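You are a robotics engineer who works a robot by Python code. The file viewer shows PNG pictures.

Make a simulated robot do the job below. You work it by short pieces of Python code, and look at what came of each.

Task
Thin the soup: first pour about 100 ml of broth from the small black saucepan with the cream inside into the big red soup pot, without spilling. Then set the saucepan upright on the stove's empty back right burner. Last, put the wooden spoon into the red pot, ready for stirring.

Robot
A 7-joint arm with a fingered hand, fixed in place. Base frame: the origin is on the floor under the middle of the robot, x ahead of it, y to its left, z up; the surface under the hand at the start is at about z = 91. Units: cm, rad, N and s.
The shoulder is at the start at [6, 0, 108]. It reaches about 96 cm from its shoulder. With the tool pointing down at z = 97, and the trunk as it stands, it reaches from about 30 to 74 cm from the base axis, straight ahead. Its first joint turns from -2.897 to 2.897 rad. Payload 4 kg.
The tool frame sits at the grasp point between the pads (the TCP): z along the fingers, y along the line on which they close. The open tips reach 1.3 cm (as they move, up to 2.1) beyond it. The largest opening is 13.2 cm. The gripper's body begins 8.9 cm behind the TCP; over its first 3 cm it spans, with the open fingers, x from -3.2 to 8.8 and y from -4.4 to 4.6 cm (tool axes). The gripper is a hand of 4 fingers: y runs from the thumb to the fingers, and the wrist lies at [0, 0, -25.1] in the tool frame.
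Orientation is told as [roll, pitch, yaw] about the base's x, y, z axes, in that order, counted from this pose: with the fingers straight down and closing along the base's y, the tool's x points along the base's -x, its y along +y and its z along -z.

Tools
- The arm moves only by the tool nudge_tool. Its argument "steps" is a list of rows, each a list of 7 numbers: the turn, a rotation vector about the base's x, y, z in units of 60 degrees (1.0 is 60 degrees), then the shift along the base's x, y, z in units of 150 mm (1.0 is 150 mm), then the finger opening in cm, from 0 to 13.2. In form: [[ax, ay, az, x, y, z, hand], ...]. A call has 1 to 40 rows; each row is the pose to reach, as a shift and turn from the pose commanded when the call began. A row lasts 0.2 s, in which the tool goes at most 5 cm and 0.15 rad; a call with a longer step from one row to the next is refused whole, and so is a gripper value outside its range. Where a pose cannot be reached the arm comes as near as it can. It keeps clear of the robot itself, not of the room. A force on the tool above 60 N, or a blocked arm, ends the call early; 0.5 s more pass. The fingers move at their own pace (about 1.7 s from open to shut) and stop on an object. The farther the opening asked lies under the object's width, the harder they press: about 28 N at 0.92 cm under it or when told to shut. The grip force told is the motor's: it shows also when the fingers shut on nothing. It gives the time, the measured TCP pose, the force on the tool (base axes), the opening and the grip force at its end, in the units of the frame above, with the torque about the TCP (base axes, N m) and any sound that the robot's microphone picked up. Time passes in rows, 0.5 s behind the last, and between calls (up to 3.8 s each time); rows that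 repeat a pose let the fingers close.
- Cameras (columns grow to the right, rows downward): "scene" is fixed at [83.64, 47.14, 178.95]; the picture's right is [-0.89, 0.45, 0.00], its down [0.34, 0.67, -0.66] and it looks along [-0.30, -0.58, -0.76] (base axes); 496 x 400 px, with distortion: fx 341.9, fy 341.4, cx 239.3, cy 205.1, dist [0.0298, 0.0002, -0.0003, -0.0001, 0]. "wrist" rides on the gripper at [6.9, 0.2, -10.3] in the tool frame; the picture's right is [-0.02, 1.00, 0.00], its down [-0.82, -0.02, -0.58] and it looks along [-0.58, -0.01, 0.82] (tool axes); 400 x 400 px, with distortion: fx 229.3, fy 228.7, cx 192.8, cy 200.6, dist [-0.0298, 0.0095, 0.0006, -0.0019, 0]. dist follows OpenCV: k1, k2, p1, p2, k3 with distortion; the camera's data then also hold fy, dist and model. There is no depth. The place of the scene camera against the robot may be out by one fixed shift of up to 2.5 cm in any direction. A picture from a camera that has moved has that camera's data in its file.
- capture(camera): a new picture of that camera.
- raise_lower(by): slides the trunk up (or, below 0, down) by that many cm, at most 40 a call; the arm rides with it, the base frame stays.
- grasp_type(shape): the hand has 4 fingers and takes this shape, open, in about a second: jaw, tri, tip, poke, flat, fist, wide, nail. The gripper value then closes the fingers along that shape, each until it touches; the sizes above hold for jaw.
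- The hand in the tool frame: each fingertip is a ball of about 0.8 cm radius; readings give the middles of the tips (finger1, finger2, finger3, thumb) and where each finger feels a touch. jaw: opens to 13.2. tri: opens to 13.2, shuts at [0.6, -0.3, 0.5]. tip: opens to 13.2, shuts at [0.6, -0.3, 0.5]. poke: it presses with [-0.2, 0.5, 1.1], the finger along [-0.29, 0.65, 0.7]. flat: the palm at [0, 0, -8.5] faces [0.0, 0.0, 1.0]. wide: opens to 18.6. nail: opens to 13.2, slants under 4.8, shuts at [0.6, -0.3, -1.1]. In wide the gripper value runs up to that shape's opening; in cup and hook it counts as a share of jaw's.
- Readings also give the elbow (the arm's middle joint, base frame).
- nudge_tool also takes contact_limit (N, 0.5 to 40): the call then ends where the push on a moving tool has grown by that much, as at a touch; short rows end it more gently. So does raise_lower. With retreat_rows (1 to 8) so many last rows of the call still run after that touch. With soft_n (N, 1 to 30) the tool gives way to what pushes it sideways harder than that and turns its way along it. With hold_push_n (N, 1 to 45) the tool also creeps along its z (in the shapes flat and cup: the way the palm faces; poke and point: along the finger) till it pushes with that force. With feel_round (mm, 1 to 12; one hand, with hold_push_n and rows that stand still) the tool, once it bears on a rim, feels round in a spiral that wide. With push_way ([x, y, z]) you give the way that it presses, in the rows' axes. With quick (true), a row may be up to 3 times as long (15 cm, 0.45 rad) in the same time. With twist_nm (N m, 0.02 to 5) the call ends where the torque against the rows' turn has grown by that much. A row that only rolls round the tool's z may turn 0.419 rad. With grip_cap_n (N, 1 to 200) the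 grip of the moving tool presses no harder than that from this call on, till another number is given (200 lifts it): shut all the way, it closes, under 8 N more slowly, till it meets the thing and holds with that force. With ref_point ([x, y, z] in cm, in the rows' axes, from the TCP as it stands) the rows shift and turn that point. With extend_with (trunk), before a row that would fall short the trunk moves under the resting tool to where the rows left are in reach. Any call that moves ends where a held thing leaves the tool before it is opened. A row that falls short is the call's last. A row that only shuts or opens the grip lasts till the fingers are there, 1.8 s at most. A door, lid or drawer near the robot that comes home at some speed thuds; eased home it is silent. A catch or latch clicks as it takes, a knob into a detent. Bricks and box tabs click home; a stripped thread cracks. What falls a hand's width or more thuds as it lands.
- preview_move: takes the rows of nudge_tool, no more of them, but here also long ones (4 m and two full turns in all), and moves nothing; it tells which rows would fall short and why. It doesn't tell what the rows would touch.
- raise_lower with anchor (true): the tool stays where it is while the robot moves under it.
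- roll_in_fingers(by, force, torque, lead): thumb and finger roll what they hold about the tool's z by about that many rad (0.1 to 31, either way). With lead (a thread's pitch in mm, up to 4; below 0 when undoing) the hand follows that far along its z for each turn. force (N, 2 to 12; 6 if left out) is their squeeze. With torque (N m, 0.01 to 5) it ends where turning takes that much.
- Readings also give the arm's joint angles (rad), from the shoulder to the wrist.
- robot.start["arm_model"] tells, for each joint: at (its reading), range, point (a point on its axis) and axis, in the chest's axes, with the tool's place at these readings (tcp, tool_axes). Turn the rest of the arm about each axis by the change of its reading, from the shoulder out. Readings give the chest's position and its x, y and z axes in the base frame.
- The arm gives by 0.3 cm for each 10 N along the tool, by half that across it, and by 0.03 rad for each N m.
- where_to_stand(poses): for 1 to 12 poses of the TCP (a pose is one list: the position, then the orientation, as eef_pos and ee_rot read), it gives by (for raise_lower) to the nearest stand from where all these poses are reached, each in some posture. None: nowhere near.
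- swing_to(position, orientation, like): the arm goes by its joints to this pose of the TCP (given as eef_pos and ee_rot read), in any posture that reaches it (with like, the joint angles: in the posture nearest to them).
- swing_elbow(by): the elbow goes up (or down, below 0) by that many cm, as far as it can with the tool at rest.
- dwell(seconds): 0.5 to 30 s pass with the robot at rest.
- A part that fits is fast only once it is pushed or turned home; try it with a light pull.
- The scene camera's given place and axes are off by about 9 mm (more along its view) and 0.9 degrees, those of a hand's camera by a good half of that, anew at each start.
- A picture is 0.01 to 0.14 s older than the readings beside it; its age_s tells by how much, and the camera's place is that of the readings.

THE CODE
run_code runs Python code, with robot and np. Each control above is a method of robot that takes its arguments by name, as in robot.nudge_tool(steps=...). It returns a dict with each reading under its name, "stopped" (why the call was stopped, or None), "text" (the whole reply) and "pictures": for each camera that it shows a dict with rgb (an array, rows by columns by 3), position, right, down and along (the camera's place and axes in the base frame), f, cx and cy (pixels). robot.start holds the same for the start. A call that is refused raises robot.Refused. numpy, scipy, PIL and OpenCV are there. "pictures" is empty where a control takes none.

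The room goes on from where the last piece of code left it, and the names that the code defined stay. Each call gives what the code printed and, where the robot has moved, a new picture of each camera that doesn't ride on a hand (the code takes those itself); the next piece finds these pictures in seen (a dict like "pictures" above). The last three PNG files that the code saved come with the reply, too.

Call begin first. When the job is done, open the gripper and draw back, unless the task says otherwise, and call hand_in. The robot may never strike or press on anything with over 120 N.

Request:
begin()

```text
The code runs in /workdir/runs/start0.
clock: 0.0
eef_pos: [33.75, -30.12, 124.72]
ee_rot: [0.0, 0.0, -0.001]
wrist_force: [0.5, 0.0, 0.5]
ft_torque: [0.01, 0.01, 0.0]
gripper_width: 13.18
grasp_force: 0.1
shape: jaw
fingertips: [[1.78, 7.41, 0.48], [-1.81, 7.41, 0.57], [-1.81, -7.42, 0.48], [1.81, -7.36, 0.56]]
joint angles: [1.061, 0.12, 0.271, 1.4, -0.031, 1.625, -2.365]
elbow: [10.81, -6.56, 144.3]
trunk travel left (down, up): [-52.5, 6.5]
chest position: [0.01, -0.07, 107.98]
chest axes: [[1.0, 0.0003, -0.0001], [-0.0003, 1.0, 0.0], [0.0001, 0.0, 1.0]]
at 0 s; pictures: scene
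```

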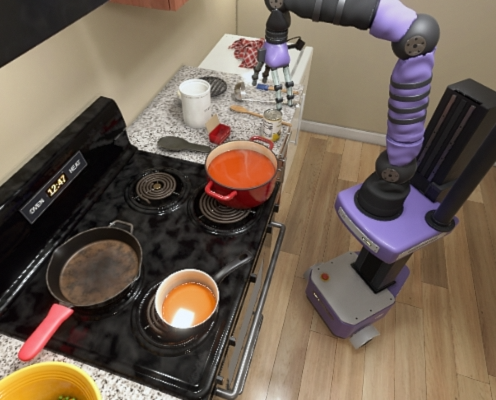

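```python
from PIL import Image
import cv2, json
s=robot.start
for k,v in s.items():
    if k not in('pictures','text'): print(k,v)
print({k:(v if k!='rgb' else v.shape) for k,v in s['pictures']['scene'].items()})
def save(p,name,sc=2.5,crop=None):
    im=p['rgb'] if isinstance(p,dict) else p
    if crop: im=im[crop[1]:crop[3],crop[0]:crop[2]]
    im=cv2.resize(im,None,fx=sc,fy=sc,interpolation=cv2.INTER_CUBIC)
    Image.fromarray(im).save(name)
save(s['pictures']['scene'],'s0.png',3)
w=robot.capture(camera='wrist')
print(w['text'])
print({k:(v if k!='rgb' else v.shape) for k,v in w['pictures']['wrist'].items()})
save(w['pictures']['wrist'],'w0.png',2.5)
```

```text
stopped None
clock 0.0
eef_pos [33.75, -30.12, 124.72]
ee_rot [0.0, 0.0, -0.001]
wrist_force [0.5, 0.0, 0.5]
ft_torque [0.01, 0.01, 0.0]
gripper_width 13.18
grasp_force 0.1
shape jaw
fingertips [[1.78, 7.41, 0.48], [-1.81, 7.41, 0.57], [-1.81, -7.42, 0.48], [1.81, -7.36, 0.56]]
joint angles [1.061, 0.12, 0.271, 1.4, -0.031, 1.625, -2.365]
elbow [10.81, -6.56, 144.3]
trunk travel left (down, up) [-52.5, 6.5]
chest position [0.01, -0.07, 107.98]
chest axes [[1.0, 0.0003, -0.0001], [-0.0003, 1.0, 0.0], [0.0001, 0.0, 1.0]]
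arm_model {'at': [1.06064, 0.12113, 0.26983, 1.39923, -0.03211, 1.6256, -2.36544], 'range': [[-2.86234, 2.86234], [-1.46608, 2.05949], [-2.56563, 2.56563], [0.03491, 2.56563], [-2.86234, 2.86234], [-2.00713, 2.00713], [-3.00197, 3.00197]], 'point': [[5.99, 0.0, -16.54], [5.99, 0.0, 0.02], [6.64, -1.17, 11.03], [10.79, -6.54, 36.28], [17.95, -14.01, 40.6], [33.67, -30.01, 41.83], [33.67, -30.01, 34.83]], 'axis': [[0.0001, 0.0, -1.0], [0.8727, 0.4883, 0.0001], [0.0588, -0.1054, 0.9927], [0.7119, 0.7016, 0.0323], [0.6996, -0.7124, 0.0549], [0.7135, 0.7007, 0.0001], [0.0002, 0.0, -1.0]], 'slides': [False, False, False, False, False, False, False], 'tcp': [33.68, -30.02, 16.7], 'tool_axes': [[-1.0, -0.0002, -0.0002], [-0.0002, 1.0, 0.0], [0.0002, 0.0, -1.0]]}
{'position': array([ 83.64,  47.14, 178.95]), 'right': array([-0.8907,  0.4547,  0.    ]), 'down': array([ 0.3433,  0.6725, -0.6557]), 'along': array([-0.2981, -0.584 , -0.7551]), 'f': 341.9, 'cx': 239.3, 'cy': 205.1, 'fy': 341.4, 'dist': array([ 0.0298,  0.0002, -0.0003, -0.0001,  0.    ]), 'model': 'radial', 'age_s': 0.056, 'rgb': (400, 496, 3)}
taken
{'position': array([ 26.71, -29.83, 134.9 ]), 'right': array([2.480e-02, 9.997e-01, 1.000e-04]), 'down': array([ 0.8148, -0.0202,  0.5794]), 'along': array([ 0.5792, -0.0143, -0.815 ]), 'f': 229.3, 'cx': 192.8, 'cy': 200.6, 'fy': 228.7, 'dist': array([-0.0298,  0.0095,  0.0006, -0.0019,  0.    ]), 'model': 'radial', 'age_s': 0.048, 'rgb': (400, 400, 3)}
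at 0 s; pictures: s0.png, w0.png
```

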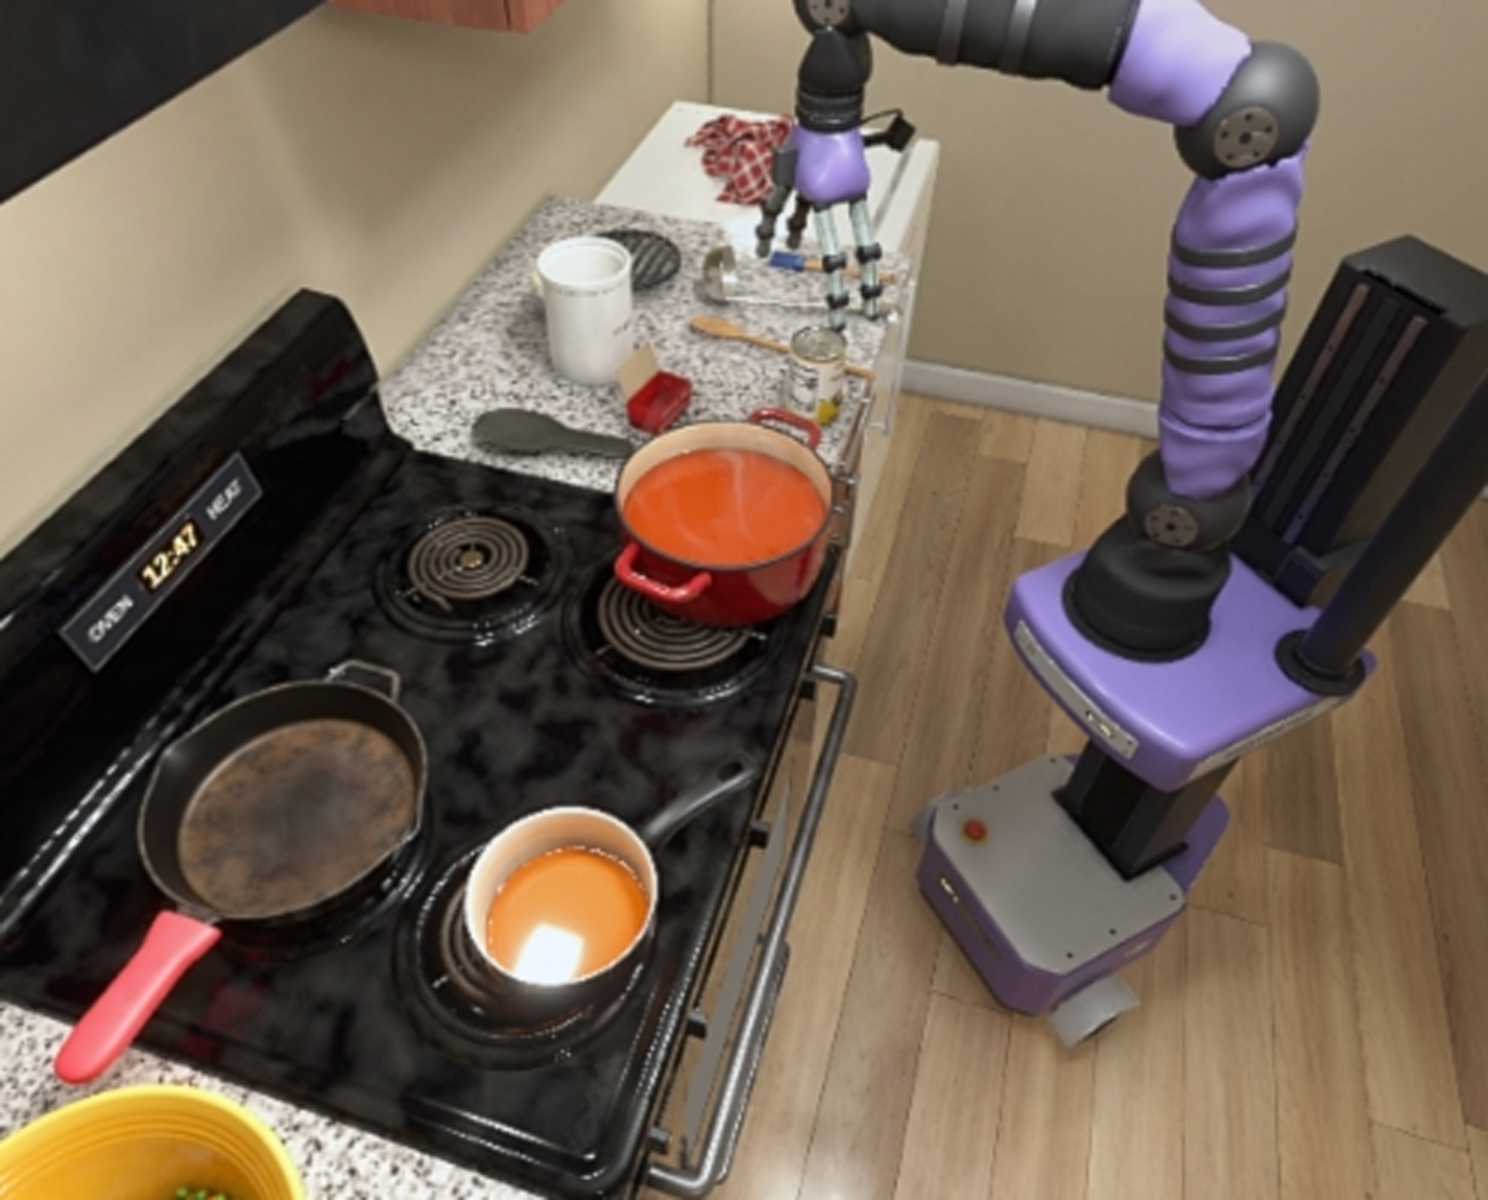

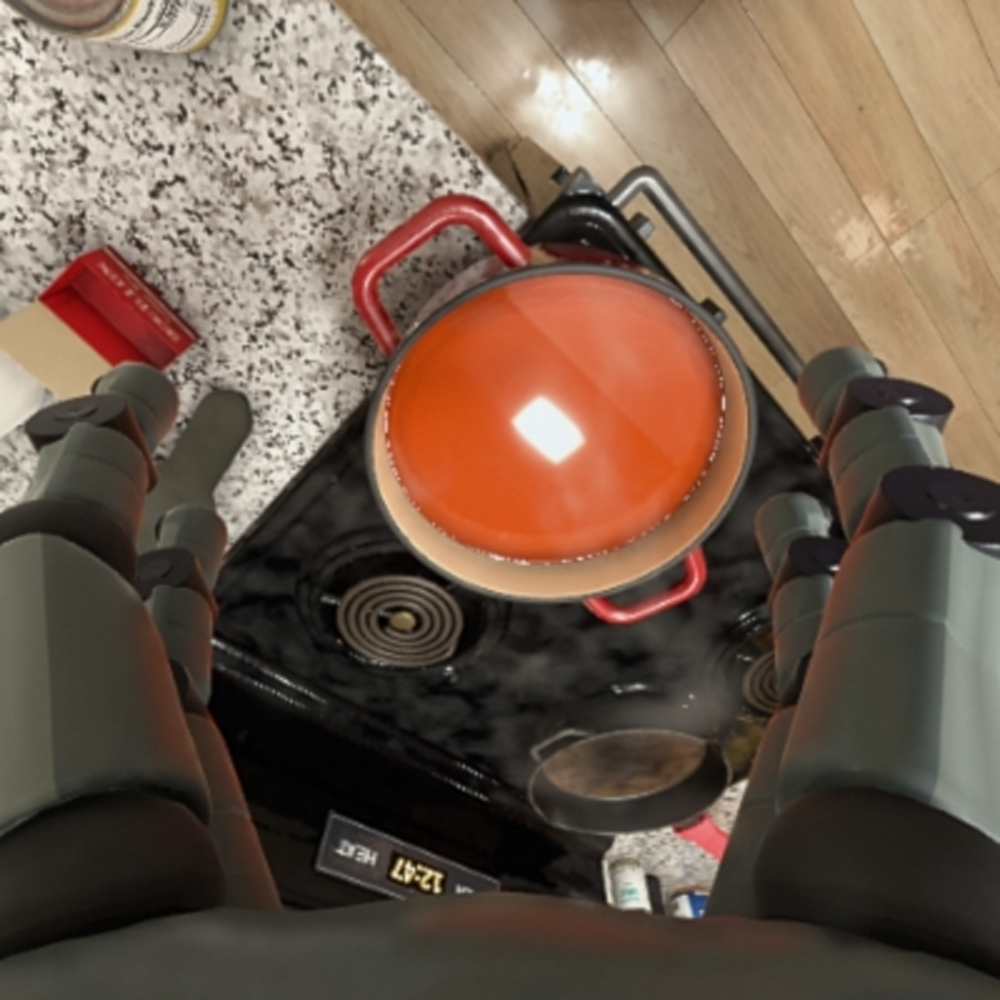

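```python
from scipy.spatial.transform import Rotation as Rot
from scipy.optimize import least_squares
np.set_printoptions(precision=2,suppress=True,linewidth=160)
def K(p): return np.array([[p['f'],0,p['cx']],[0,p['fy'],p['cy']],[0,0,1.]])
def Rc(p): return np.array([p['right'],p['down'],p['along']]).T
def ray(p,uv):
    uv=np.array(uv,float).reshape(-1,1,2)
    n=cv2.undistortPoints(uv,K(p),np.array(p['dist'],float)).reshape(-1,2)
    d=np.c_[n,np.ones(len(n))]@Rc(p).T
    return d/np.linalg.norm(d,axis=1)[:,None]
def onz(p,uv,z):
    d=ray(p,uv); o=np.array(p['position'])
    return np.squeeze(o+d*((z-o[2])/d[:,2])[:,None])
def proj(p,P):
    P=np.array(P,float).reshape(-1,3)
    c=(P-np.array(p['position']))@Rc(p)
    uv,_=cv2.projectPoints(c,np.zeros(3),np.zeros(3),K(p),np.array(p['dist'],float))
    return np.squeeze(uv.reshape(-1,2))
def tri(obs):
    A=np.zeros((3,3));b=np.zeros(3)
    for p,uv in obs:
        d=ray(p,uv)[0];M=np.eye(3)-np.outer(d,d);A+=M;b+=M@np.array(p['position'])
    X=np.linalg.solve(A,b)
    return X,[np.round(proj(p,X)-np.array(uv),1) for p,uv in obs]
S0=s['pictures']['scene'];W0=w['pictures']['wrist']
def u(x,y,sc,ox=0,oy=0): return ((x+.5)/sc-.5+ox,(y+.5)/sc-.5+oy)
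print('BR burner',tri([(S0,u(470,558,3)),(W0,u(402,622,2.5))]))
print('pot centre soup',tri([(S0,u(722,507,3)),(W0,u(555,418,2.5))]))
for n,uv,z in [('pan rim c',(562,895),101),('handle end',(745,770),104),('handle root',(650,838),100),('spoon bowl',(712,327),92),('spoon end',(872,376),92),('can top',(818,345),102),('pot rim',(723,495),104),('FL burner',(520,950),93),('FR burner',(675,615),93),('skillet',(285,800),97)]:
    print(n,onz(S0,u(*uv,3),z))
print(robot.start['text'])
```

```text
BR burner (array([ 71.44, -39.54,  93.63]), [array([0.6, 0.6]), array([-0.7,  0.8])])
pot centre soup (array([ 44.81, -26.15, 101.25]), [array([2.8, 1.2]), array([-4. ,  4.6])])
pan rim c [ 77.87   7.8  101.  ]
handle end [ 59.99   5.73 104.  ]
handle root [ 69.19   5.84 100.  ]
spoon bowl [ 24.36 -71.23  92.  ]
spoon end [  9.78 -50.22  92.  ]
can top [ 20.87 -47.79 102.  ]
pot rim [ 45.77 -26.07 104.  ]
FL burner [82.34  6.86 93.  ]
FR burner [ 53.97 -21.72  93.  ]
skillet [ 96.57 -14.44  97.  ]
clock: 0.0
eef_pos: [33.75, -30.12, 124.72]
ee_rot: [0.0, 0.0, -0.001]
wrist_force: [0.5, 0.0, 0.5]
ft_torque: [0.01, 0.01, 0.0]
gripper_width: 13.18
grasp_force: 0.1
shape: jaw
fingertips: [[1.78, 7.41, 0.48], [-1.81, 7.41, 0.57], [-1.81, -7.42, 0.48], [1.81, -7.36, 0.56]]
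joint angles: [1.061, 0.12, 0.271, 1.4, -0.031, 1.625, -2.365]
elbow: [10.81, -6.56, 144.3]
trunk travel left (down, up): [-52.5, 6.5]
chest position: [0.01, -0.07, 107.98]
chest axes: [[1.0, 0.0003, -0.0001], [-0.0003, 1.0, 0.0], [0.0001, 0.0, 1.0]]
at 0 s; pictures: none, as the robot has not moved
```

```python
R0=np.diag([-1.,1,-1])
def rpy2R(r): return Rot.from_euler('xyz',r).as_matrix()@R0
def R2rpy(R): return Rot.from_matrix(R@R0.T).as_euler('xyz')
class St: pass
st=St(); st.p=np.array(s['eef_pos'],float); st.R=rpy2R(s['ee_rot']); st.g=13.2; st.last=s
def show(r):
    print('t',r['clock'],'pos',r['eef_pos'],'rot',r['ee_rot'],'F',r['wrist_force'],'T',r['ft_torque'],'w',r['gripper_width'],'gf',r['grasp_force'],'stop',r['stopped'])
    print('   q',r['joint angles'],'elbow',r['elbow'],'chest',r['chest position'])
    for l in r['text'].split('\n'):
        if not any(l.startswith(k) for k in('clock','eef_pos','ee_rot','wrist_force','ft_torque','gripper_width','grasp_force','shape','joint angles','elbow','trunk travel','chest','fingertips')): print('   >',l)
def sync(r=None):
    r=r or st.last
    st.p=np.array(r['eef_pos'],float); st.R=rpy2R(r['ee_rot'])
def mkrows(poses):
    rows=[]
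    for p,R,g in poses:
        rv=Rot.from_matrix(R@st.R.T).as_rotvec()/np.radians(60)
        rows.append([float(x) for x in (*rv,*((np.array(p)-st.p)/15),g)])
    return rows
def run(poses,quiet=False,**kw):
    r=None
    for i in range(0,len(poses),40):
        ch=poses[i:i+40]
        r=robot.nudge_tool(steps=mkrows(ch),**kw); st.last=r
        st.g=ch[-1][2]
        if r['stopped']:
            sync(r); break
        st.p=np.array(ch[-1][0],float); st.R=ch[-1][1]
        if np.linalg.norm(st.p-np.array(r['eef_pos']))>1.5: print('!! far from the command',st.p,r['eef_pos']); 
    if not quiet: show(r)
    return r
def interp(p0,Ra,p1,Rb,g,v=3,w=0.1,smooth=True,n=None):
    rv=Rot.from_matrix(Rb@Ra.T).as_rotvec(); k=1.5 if smooth else 1
    if n is None: n=int(max(1,np.ceil(k*np.linalg.norm(np.array(p1)-p0)/v),np.ceil(k*np.linalg.norm(rv)/w)))
    out=[]
    for i in range(1,n+1):
        t=i/n
        if smooth: t=t*t*(3-2*t)
        out.append((p0+(np.array(p1)-p0)*t,Rot.from_rotvec(rv*t).as_matrix()@Ra,g))
    return out
def plan(p=None,R=None,g=None,**k):
    return interp(st.p,st.R,st.p if p is None else np.array(p,float),st.R if R is None else R,st.g if g is None else g,**k)
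def go(p=None,R=None,g=None,v=4,w=0.13,smooth=True,n=None,quiet=False,**kw):
    return run(plan(p,R,g,v=v,w=w,smooth=smooth,n=n),quiet=quiet,**kw)
def prev(poses): 
    r=robot.preview_move(steps=mkrows(poses)); print(r['text']); return r
PIC={}
def cap(name,cam='wrist',sc=2.5,crop=None):
    p=robot.capture(camera=cam)['pictures'][cam]; PIC[name]=p; save(p,name+'.png',sc,crop); return p
PIC['w0']=W0;PIC['s0']=S0
go([55,5,125],rpy2R([0,0,0]))
cap('w1')
```

```text
t 3.6 pos [55.12, 5.18, 125.12] rot [0.0, 0.0, -0.001] F [0.3, -0.9, -0.2] T [0.04, -0.02, 0.02] w 13.18 gf 0.0 stop None
   q [0.239, 0.426, 0.586, 1.016, -0.236, 1.759, -1.309] elbow [24.08, -2.1, 140.02] chest [0.03, -0.07, 107.98]
   > joints allow a turn about the tool's z of: [4.538, -1.92]
at 4 s; pictures: scene, w1.png
```

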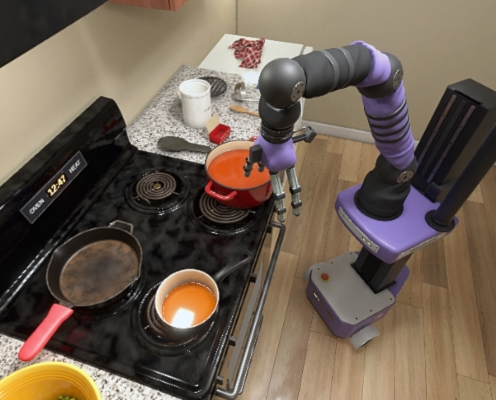

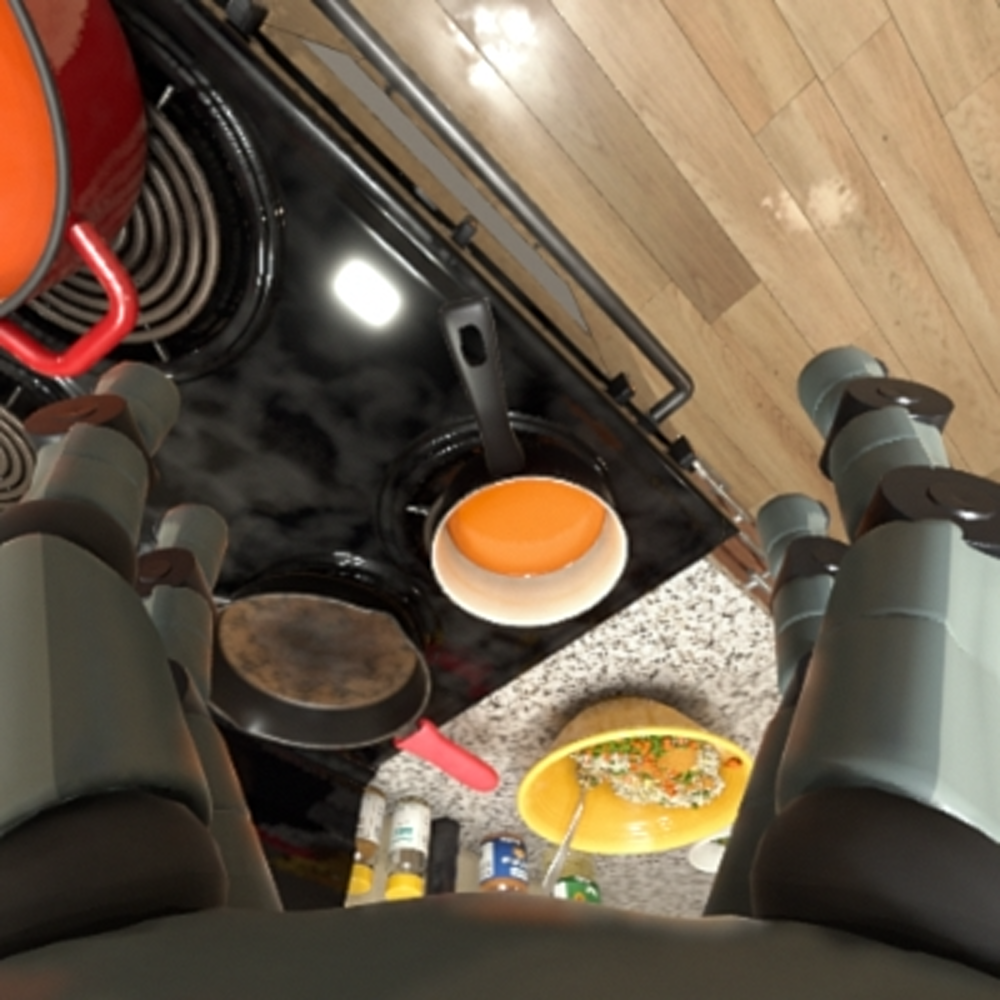

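```python
go([70,6,119],rpy2R([0,0.15,0]))
cap('w2')
go([66,17,117],rpy2R([0,0.0,-1.0]))
cap('w3')
go([66,-6,117],rpy2R([0,0.0,1.1]))
cap('w4')
```

```text
!! far from the command [ 70.   6. 119.] [62.06, 5.47, 122.14]
t 5.2 pos [62.06, 5.47, 122.14] rot [0.006, 0.067, 0.0] F [-0.3, -0.3, 0.0] T [0.04, 0.0, 0.02] w 13.18 gf 0.1 stop None
   q [-0.037, 0.782, 0.241, 0.419, -0.166, 2.016, -1.422] elbow [34.71, 2.09, 131.46] chest [0.01, 0.06, 107.81]
   > out of reach, approached as far as the arm can: row 4 (row 4: joint 6 at its end (1 is at the shoulder); short by 2.2 cm and 0.017 rad)
   > joints allow a turn about the tool's z of: [4.538, -1.571]
!! far from the command [ 66.  17. 117.] [58.12, 16.51, 120.13]
t 8.1 pos [58.12, 16.51, 120.13] rot [-0.004, -0.082, -0.997] F [0.3, 0.1, -0.7] T [0.0, 0.0, 0.03] w 13.18 gf 0.1 stop None
   q [-0.321, 0.52, 0.042, 0.951, -0.101, 1.656, -0.223] elbow [26.49, 7.06, 138.3] chest [0.03, -0.06, 107.96]
   > joints allow a turn about the tool's z of: [3.491, -2.967]
!! far from the command [ 66.  -6. 117.] [58.04, -6.44, 120.2]
t 13.4 pos [58.04, -6.44, 120.2] rot [0.003, -0.085, 1.099] F [0.2, 0.8, 0.4] T [0.01, -0.02, -0.02] w 13.18 gf 0.0 stop None
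   q [0.374, 0.45, 0.351, 1.089, -0.072, 1.593, -2.73] elbow [24.53, -5.79, 139.92] chest [0.03, -0.06, 107.96]
   > joints allow a turn about the tool's z of: [6.109, -0.349]
at 13 s; pictures: scene, w2.png, w3.png, w4.png
```

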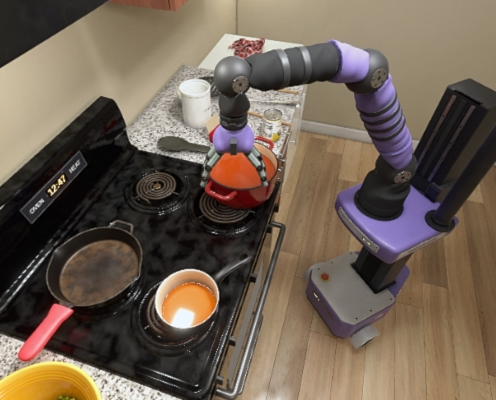

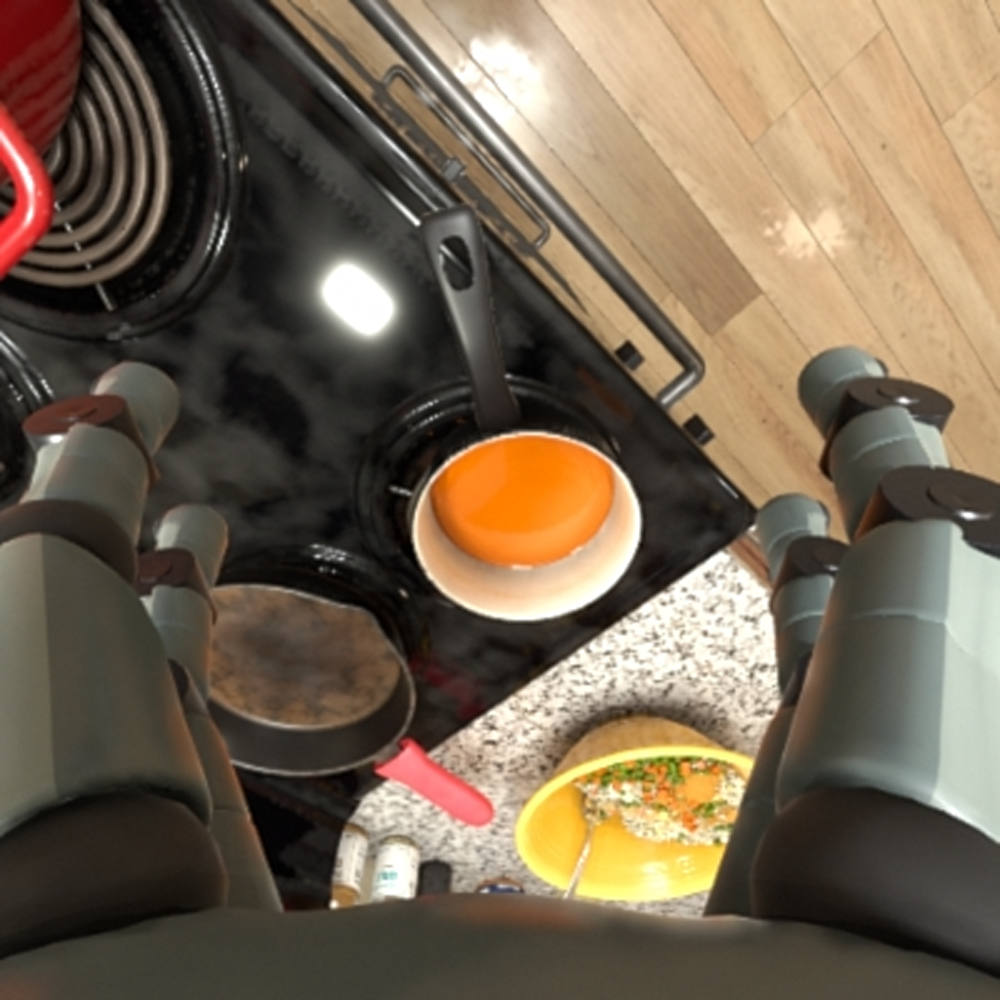

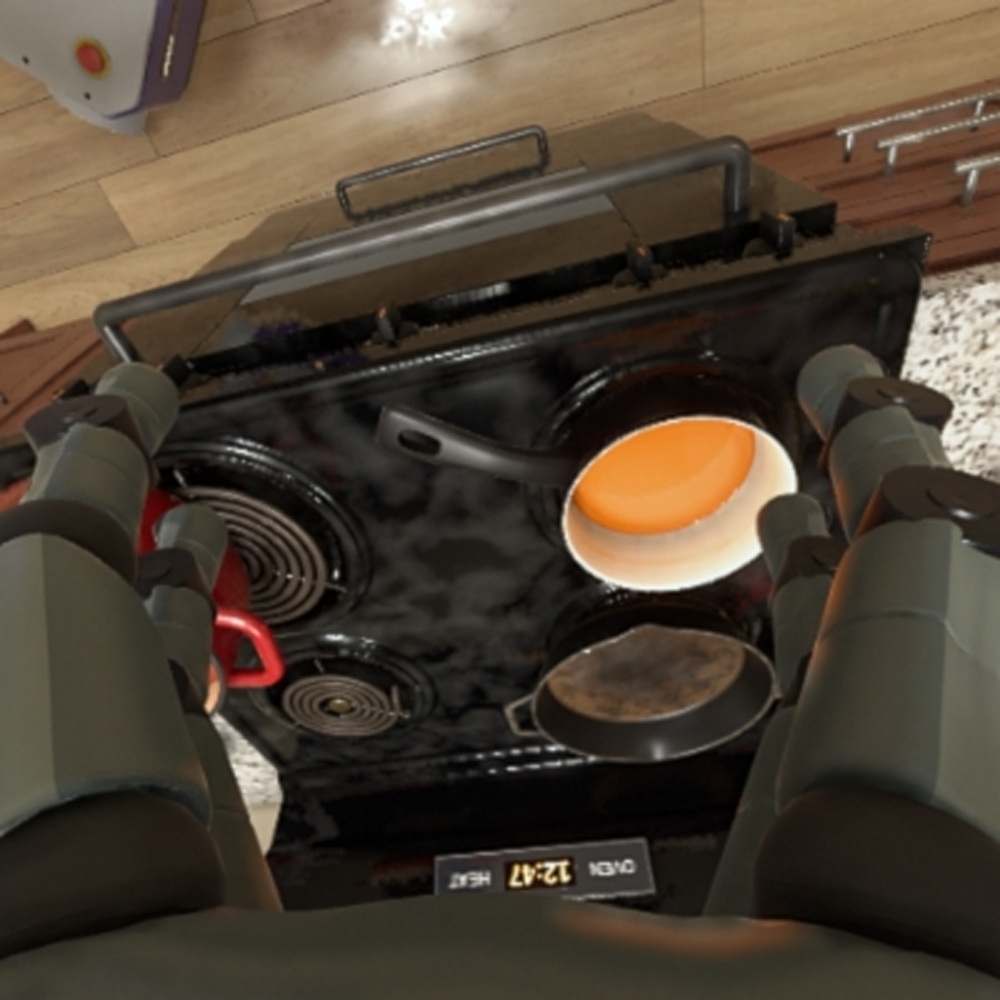

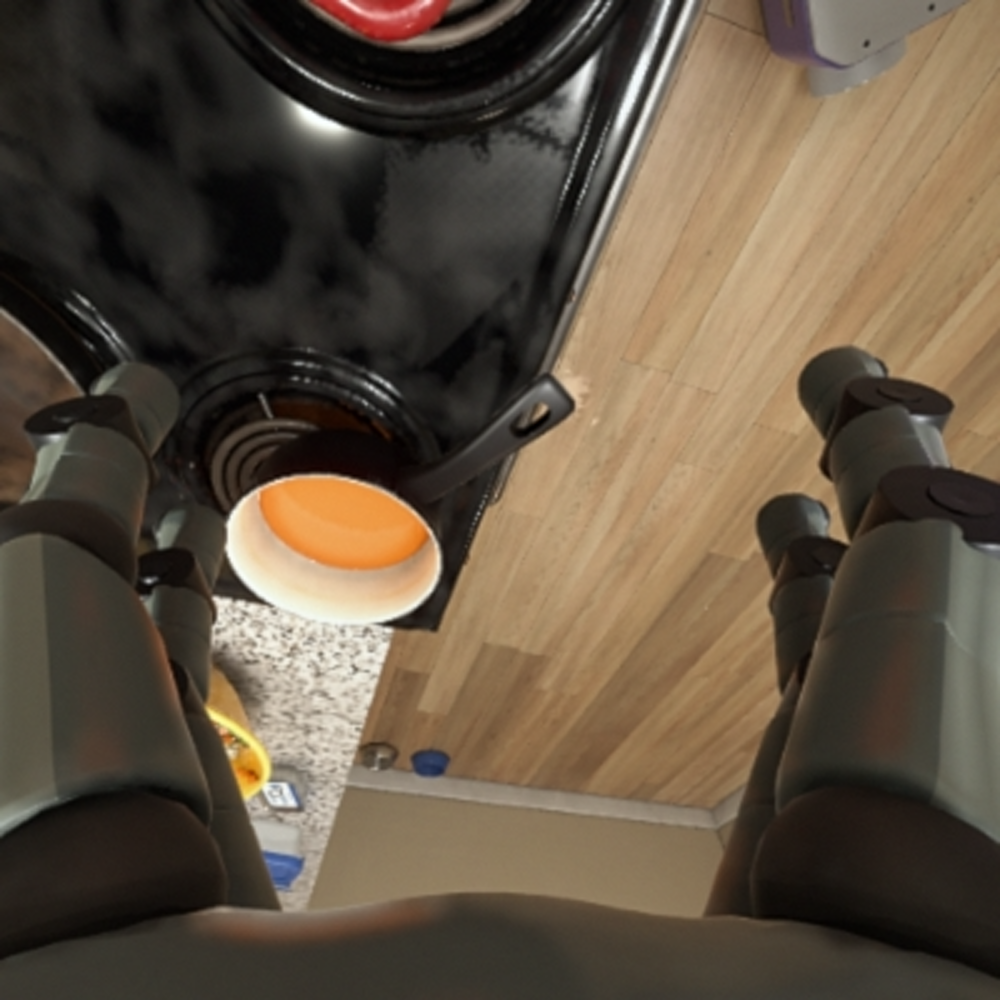

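```python
sync()
class Short(Exception): pass
def run(poses,quiet=False,**kw):
    r=None
    for i in range(0,len(poses),40):
        ch=poses[i:i+40]
        r=robot.nudge_tool(steps=mkrows(ch),**kw); st.last=r
        st.g=ch[-1][2]
        if r['stopped']:
            sync(r); show(r)
            if 'contact_limit' in kw: return r
            raise Short(r['stopped'])
        if 'out of reach' in r['text']:
            sync(r); show(r); raise Short('short')
        st.p=np.array(ch[-1][0],float); st.R=ch[-1][1]
        if np.linalg.norm(st.p-np.array(r['eef_pos']))>1.5: print('!! far from the command',st.p,r['eef_pos']); 
    if not quiet: show(r)
    return r
from scipy.ndimage import map_coordinates, gaussian_filter
def circ(c,r,n=90,R=None):
    a=np.linspace(0,2*np.pi,n,endpoint=False); P=np.c_[r*np.cos(a),r*np.sin(a),0*a]
    if R is not None: P=P@R.T
    return P+np.array(c)
def edge_pts(p,feat,P,rng=4,sign=-1,thr=8):
    uv=proj(p,P); t=np.roll(uv,-1,0)-np.roll(uv,1,0); t/=np.linalg.norm(t,axis=1)[:,None]
    n=np.c_[t[:,1],-t[:,0]]; n*=np.sign(((uv-uv.mean(0))*n).sum(1))[:,None]
    ss=np.arange(-rng,rng+.01,.1); out=[];idx=[]
    for i,(a,b) in enumerate(zip(uv,n)):
        q=a+ss[:,None]*b; v=map_coordinates(feat,[q[:,1],q[:,0]],order=3,mode='nearest'); g=sign*np.gradient(v,.1)
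        k=np.argmax(g)
        if g[k]>thr and 0<k<len(ss)-1: out.append(q[k]);idx.append(i)
    return np.array(out),np.array(idx)
def fitcirc(obs,x0):
    def f(x):
        res=[]
        for p,uv in obs:
            X=onz(p,uv,x[2]); res.append(np.linalg.norm(X[:,:2]-x[:2],axis=1)-x[3])
        return np.concatenate(res)
    r=least_squares(f,x0,loss='cauchy',f_scale=.08); return r.x,np.median(np.abs(r.fun))
def draw(p,curves,name,sc=3,crop=None,pts=None):
    im=p['rgb']; ox=oy=0
    if crop: im=im[crop[1]:crop[3],crop[0]:crop[2]]; ox,oy=crop[:2]
    im=np.ascontiguousarray(cv2.resize(im,None,fx=sc,fy=sc,interpolation=cv2.INTER_CUBIC))
    for P in curves:
        uv=(proj(p,P).reshape(-1,2)-[ox,oy]+.5)*sc-.5
        for q in uv: cv2.circle(im,(int(round(q[0])),int(round(q[1]))),2,(0,255,0),-1)
    if pts is not None:
        for q in (pts-[ox,oy]+.5)*sc-.5: cv2.circle(im,(int(round(q[0])),int(round(q[1]))),2,(0,0,255),-1)
    if name: Image.fromarray(im).save(name)
    return im
man={'w1':[(431,548),(530,476),(628,548),(530,625),(460,495),(600,497)],'w2':[(412,525),(527,431),(642,525),(527,619),(450,455)],'w3':[(563,520),(700,416),(797,490),(660,590),(610,440)],'w4':[(226,535),(320,474),(441,560),(345,624)]}
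x,e=fitcirc([(PIC[k],np.array([u(*q,2.5) for q in v])) for k,v in man.items()],[78,8,101,7]);print(x,e)
for it in range(2):
    obs=[]
    for k in man:
        p=PIC[k]; uv,_=edge_pts(p,p['rgb'].astype(float).max(2),circ(x[:3],x[3]),3,thr=30); obs.append((p,uv))
    x,e=fitcirc(obs,x);print('rim',x,e)
rim=x.copy()
for (p,uv) in obs: 
    X=onz(p,uv,x[2]); print(np.round(np.percentile(np.linalg.norm(X[:,:2]-x[:2],axis=1),[10,50,90]),2))
print('hole',tri([(PIC['w1'],u(473,344,2.5)),(PIC['w2'],u(456,263,2.5)),(PIC['w3'],u(419,441,2.5)),(PIC['w4'],u(531,418,2.5))]))
print('cornerA(-y)',tri([(PIC['w1'],u(443,311,2.5)),(PIC['w2'],u(421,220,2.5)),(PIC['w3'],u(377,442,2.5)),(PIC['w4'],u(549,375,2.5))]))
print('cornerB(+y)',tri([(PIC['w1'],u(489,300,2.5)),(PIC['w2'],u(473,206,2.5)),(PIC['w3'],u(385,408,2.5)),(PIC['w4'],u(575,406,2.5))]))
print('BR',tri([(W0,u(402,622,2.5)),(PIC['w3'],u(340,706,2.5))]))
save(PIC['w2'],'a.png',6,(150,70,280,260));save(PIC['w3'],'b.png',6,(140,140,330,250));save(PIC['w4'],'c.png',6,(70,135,240,260))
```

```text
[ 78.1    8.15 100.62   7.81] 0.047977128337803876
rim [ 78.38   8.14 100.43   7.82] 0.06816037574892286
rim [ 78.37   8.14 100.43   7.82] 0.06452079447366899
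[7.74 7.83 7.9 ]
[7.75 7.82 7.87]
[7.67 7.76 8.03]
[7.42 7.85 8.16]
hole (array([ 60.63,   4.22, 100.23]), [array([-0.6,  0.2]), array([ 0.5, -0.9]), array([-1.3, -0.9]), array([-1.8,  1.2])])
cornerA(-y) (array([58.58,  2.43, 99.69]), [array([-0.7, -0.5]), array([ 0.2, -0.5]), array([-1. , -0.8]), array([-1.9,  1.4])])
cornerB(+y) (array([57.97,  5.14, 99.8 ]), [array([-1.6, -0.2]), array([-0.1, -0.5]), array([-0.5, -1.4]), array([-1.1,  1.8])])
BR (array([ 71.98, -39.5 ,  92.87]), [array([-0. ,  0.1]), array([-0. , -0.1])])
at 13 s; pictures: a.png, b.png, c.png
```

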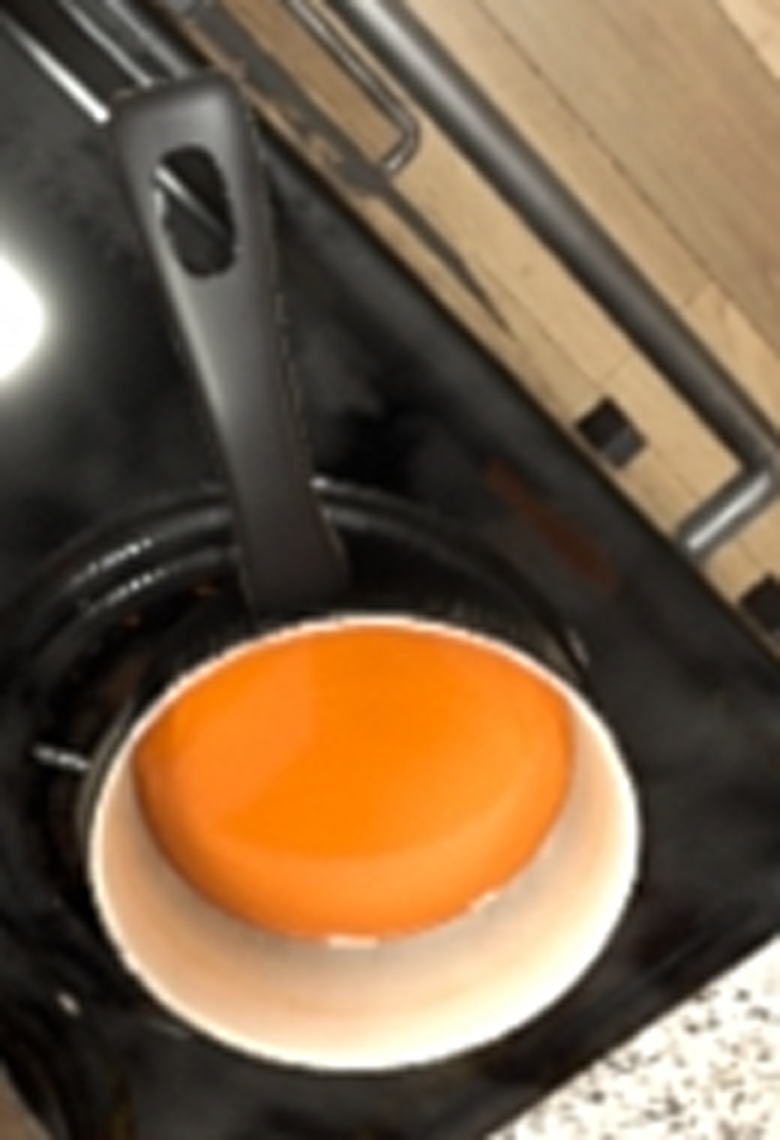

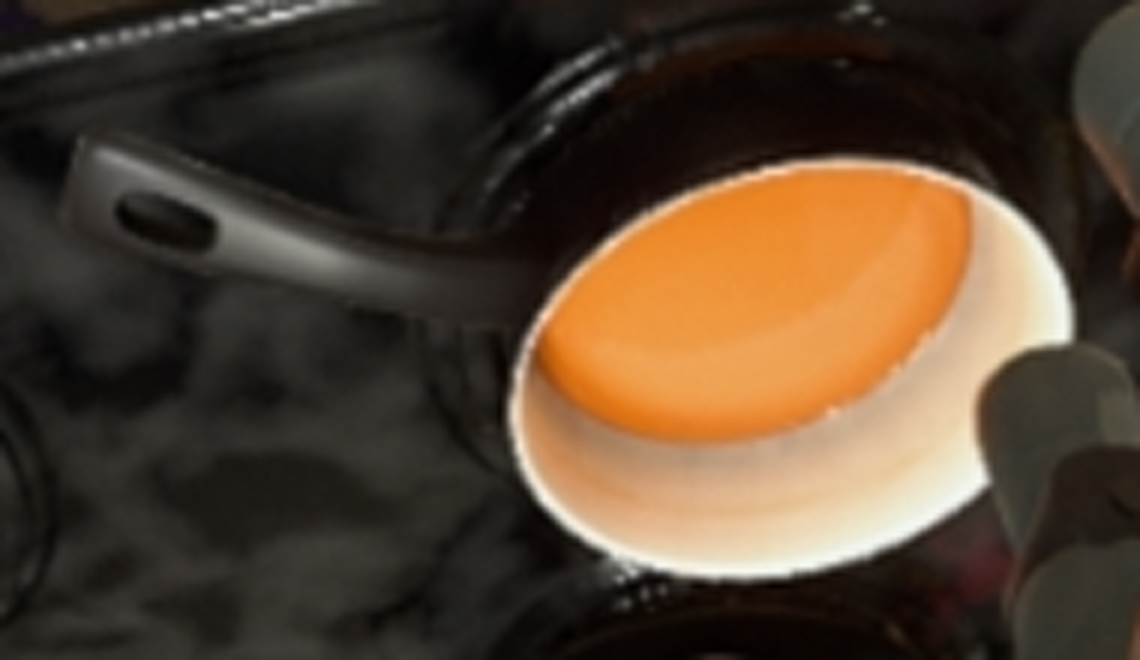

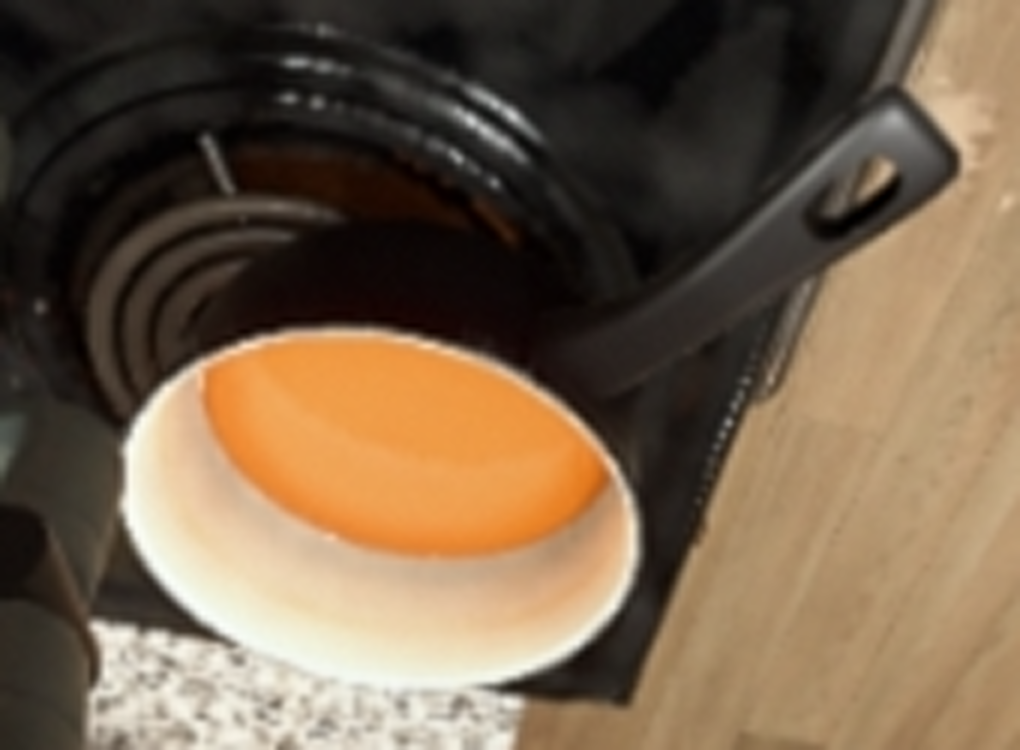

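```python
for z in (140,150,160,165): print(z,onz(S0,[u(0,200,3),u(330,0,3),u(530,30,3),u(330,8,3)],z).tolist())
POSE={}
def cap(name,cam='wrist',sc=2.5,crop=None,sv=True):
    p=robot.capture(camera=cam)['pictures'][cam]; PIC[name]=p
    POSE[name]=(np.array(st.last['eef_pos']),rpy2R(st.last['ee_rot']))
    if sv: save(p,name+'.png',sc,crop)
    return p
go([48,-12,124],rpy2R([0,0.0,-0.8]));cap('w5')
go([52,-30,121],rpy2R([0,0.0,-0.6]));cap('w6')
go([30,-44,123],rpy2R([0,0.15,-1.9]));cap('w7')
```

```text
140 [[97.64096164442464, -44.73872914413582, 140.0], [65.68958782995735, -75.32665943968918, 140.0], [50.13365325012532, -59.14939352675751, 140.0], [66.2090708935619, -73.17041764636775, 140.0]]
150 [[94.04636301941188, -21.14983847811891, 150.0], [70.2981660507642, -43.884641611784375, 150.0], [58.73605292916889, -31.860717396652873, 150.0], [70.68427733937399, -42.28199206321813, 150.0]]
160 [[90.45176439439915, 2.4390521878979925, 160.0], [74.90674427157103, -12.442623783879569, 160.0], [67.33845260821245, -4.572041266548247, 160.0], [75.15948378518608, -11.393566480068507, 160.0]]
165 [[88.65446508189277, 14.233497520906447, 165.0], [77.21103338197446, 3.2783851300728344, 165.0], [71.63965244773424, 9.07229679850407, 165.0], [77.39708700809213, 4.050646311506313, 165.0]]
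t 18.1 pos [47.98, -11.99, 123.91] rot [0.002, 0.005, -0.798] F [-0.5, 1.0, -0.4] T [0.01, -0.01, -0.04] w 13.18 gf 0.1 stop None
   q [0.309, 0.197, 0.037, 1.318, -0.003, 1.63, -1.047] elbow [16.42, -3.4, 143.66] chest [0.02, -0.05, 107.96]
   > joints allow a turn about the tool's z of: [4.189, -1.92]
t 20.2 pos [52.12, -29.97, 120.9] rot [-0.005, 0.008, -0.595] F [0.2, -0.2, -0.1] T [-0.03, 0.01, 0.03] w 13.18 gf 0.0 stop None
   q [0.569, 0.567, -0.014, 0.846, 0.002, 1.735, -1.557] elbow [25.39, -12.69, 137.09] chest [0.05, -0.05, 107.95]
   > joints allow a turn about the tool's z of: [4.887, -1.571]
t 23.8 pos [29.97, -44.19, 122.89] rot [-0.001, 0.152, -1.899] F [0.3, 0.1, 0.2] T [-0.02, 0.03, -0.04] w 13.18 gf 0.1 stop None
   q [0.972, 0.503, -0.295, 0.92, 0.244, 1.852, -0.862] elbow [16.89, -17.91, 138.77] chest [0.03, -0.06, 107.96]
   > joints allow a turn about the tool's z of: [4.189, -2.269]
at 24 s; pictures: scene, w5.png, w6.png, w7.png
```

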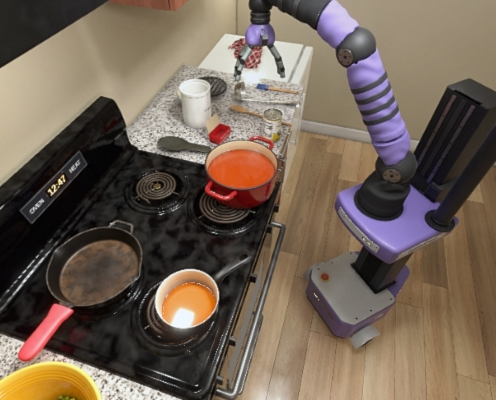

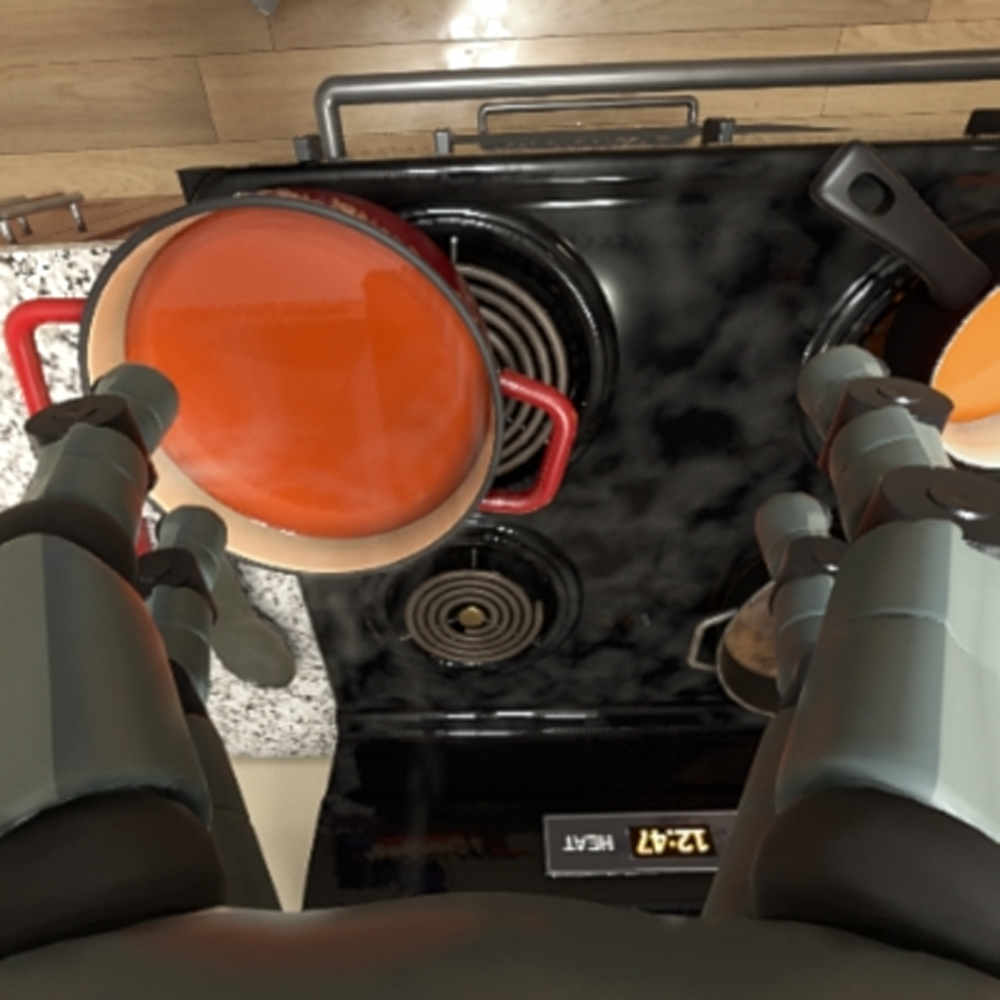

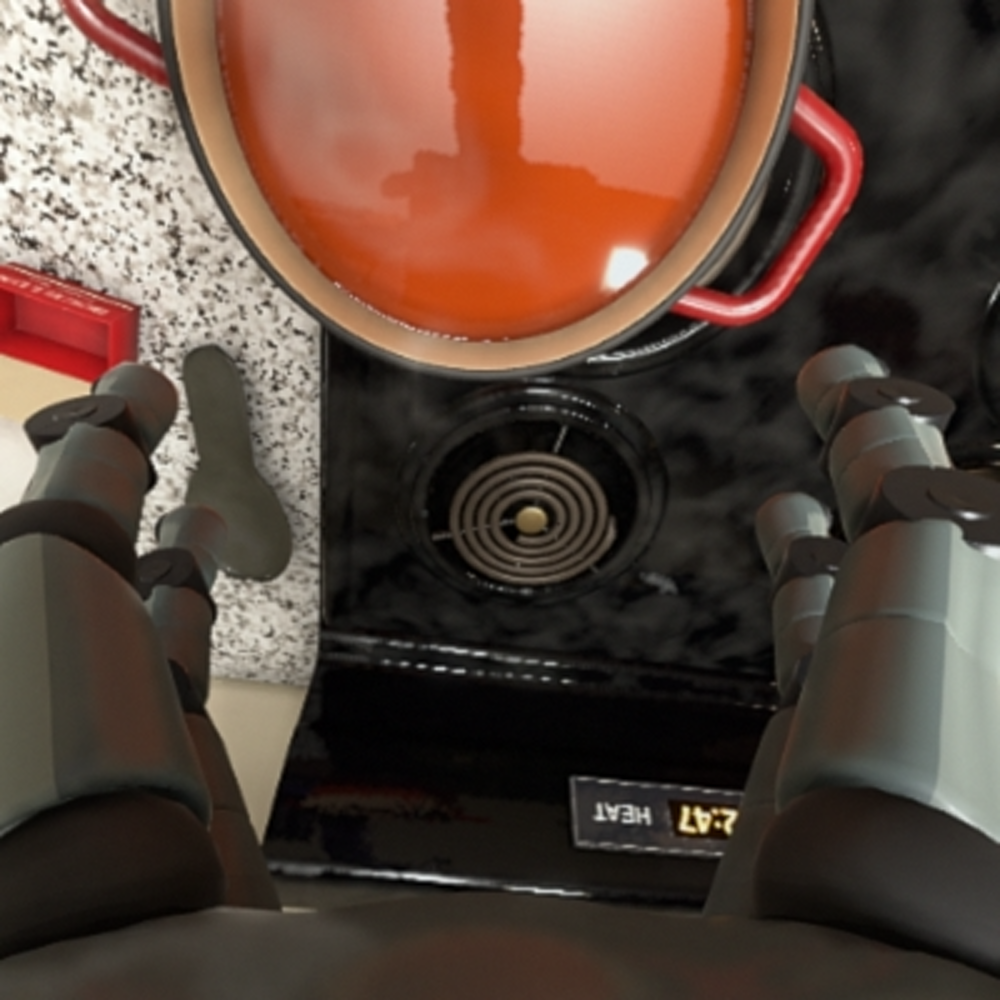

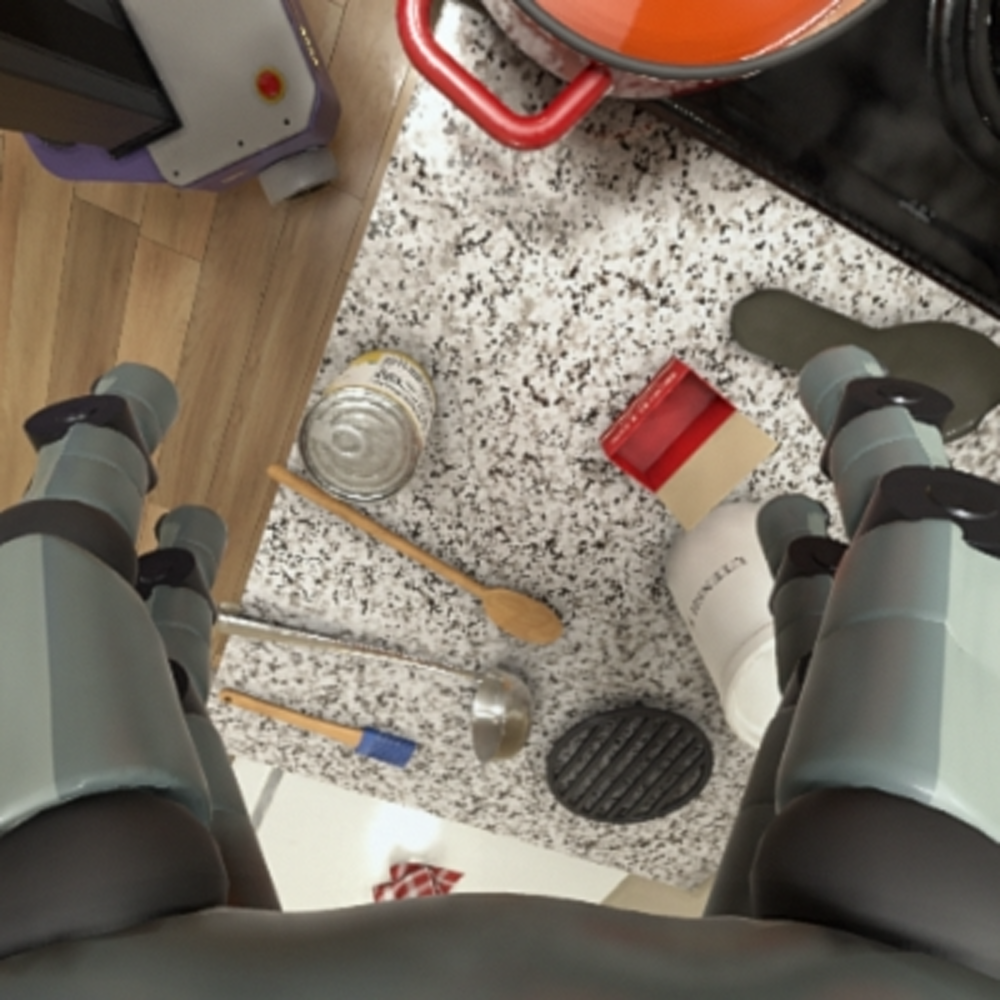

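```python
go([18,-48,118],rpy2R([0,0.0,-1.0]),quiet=True);cap('w8')
go([16,-56,118],rpy2R([0,0.1,0.1]),quiet=True);cap('w9',sv=False)
go([33,-52,120],rpy2R([0.1,0.0,-2.6]),quiet=True);cap('w10')
go([22,-45,120],rpy2R([0.0,0.3,-1.7]));cap('w11')
```

```text
t 39.0 pos [21.98, -45.08, 119.9] rot [0.0, 0.299, -1.699] F [-0.5, 0.4, 0.1] T [-0.02, 0.01, 0.01] w 13.18 gf 0.1 stop None
   q [1.199, 0.532, -0.173, 0.976, 0.195, 1.922, -1.192] elbow [13.26, -20.44, 138.17] chest [0.12, -0.07, 107.92]
   > joints allow a turn about the tool's z of: [4.363, -1.92]
at 39 s; pictures: scene, w8.png, w10.png, w11.png
```

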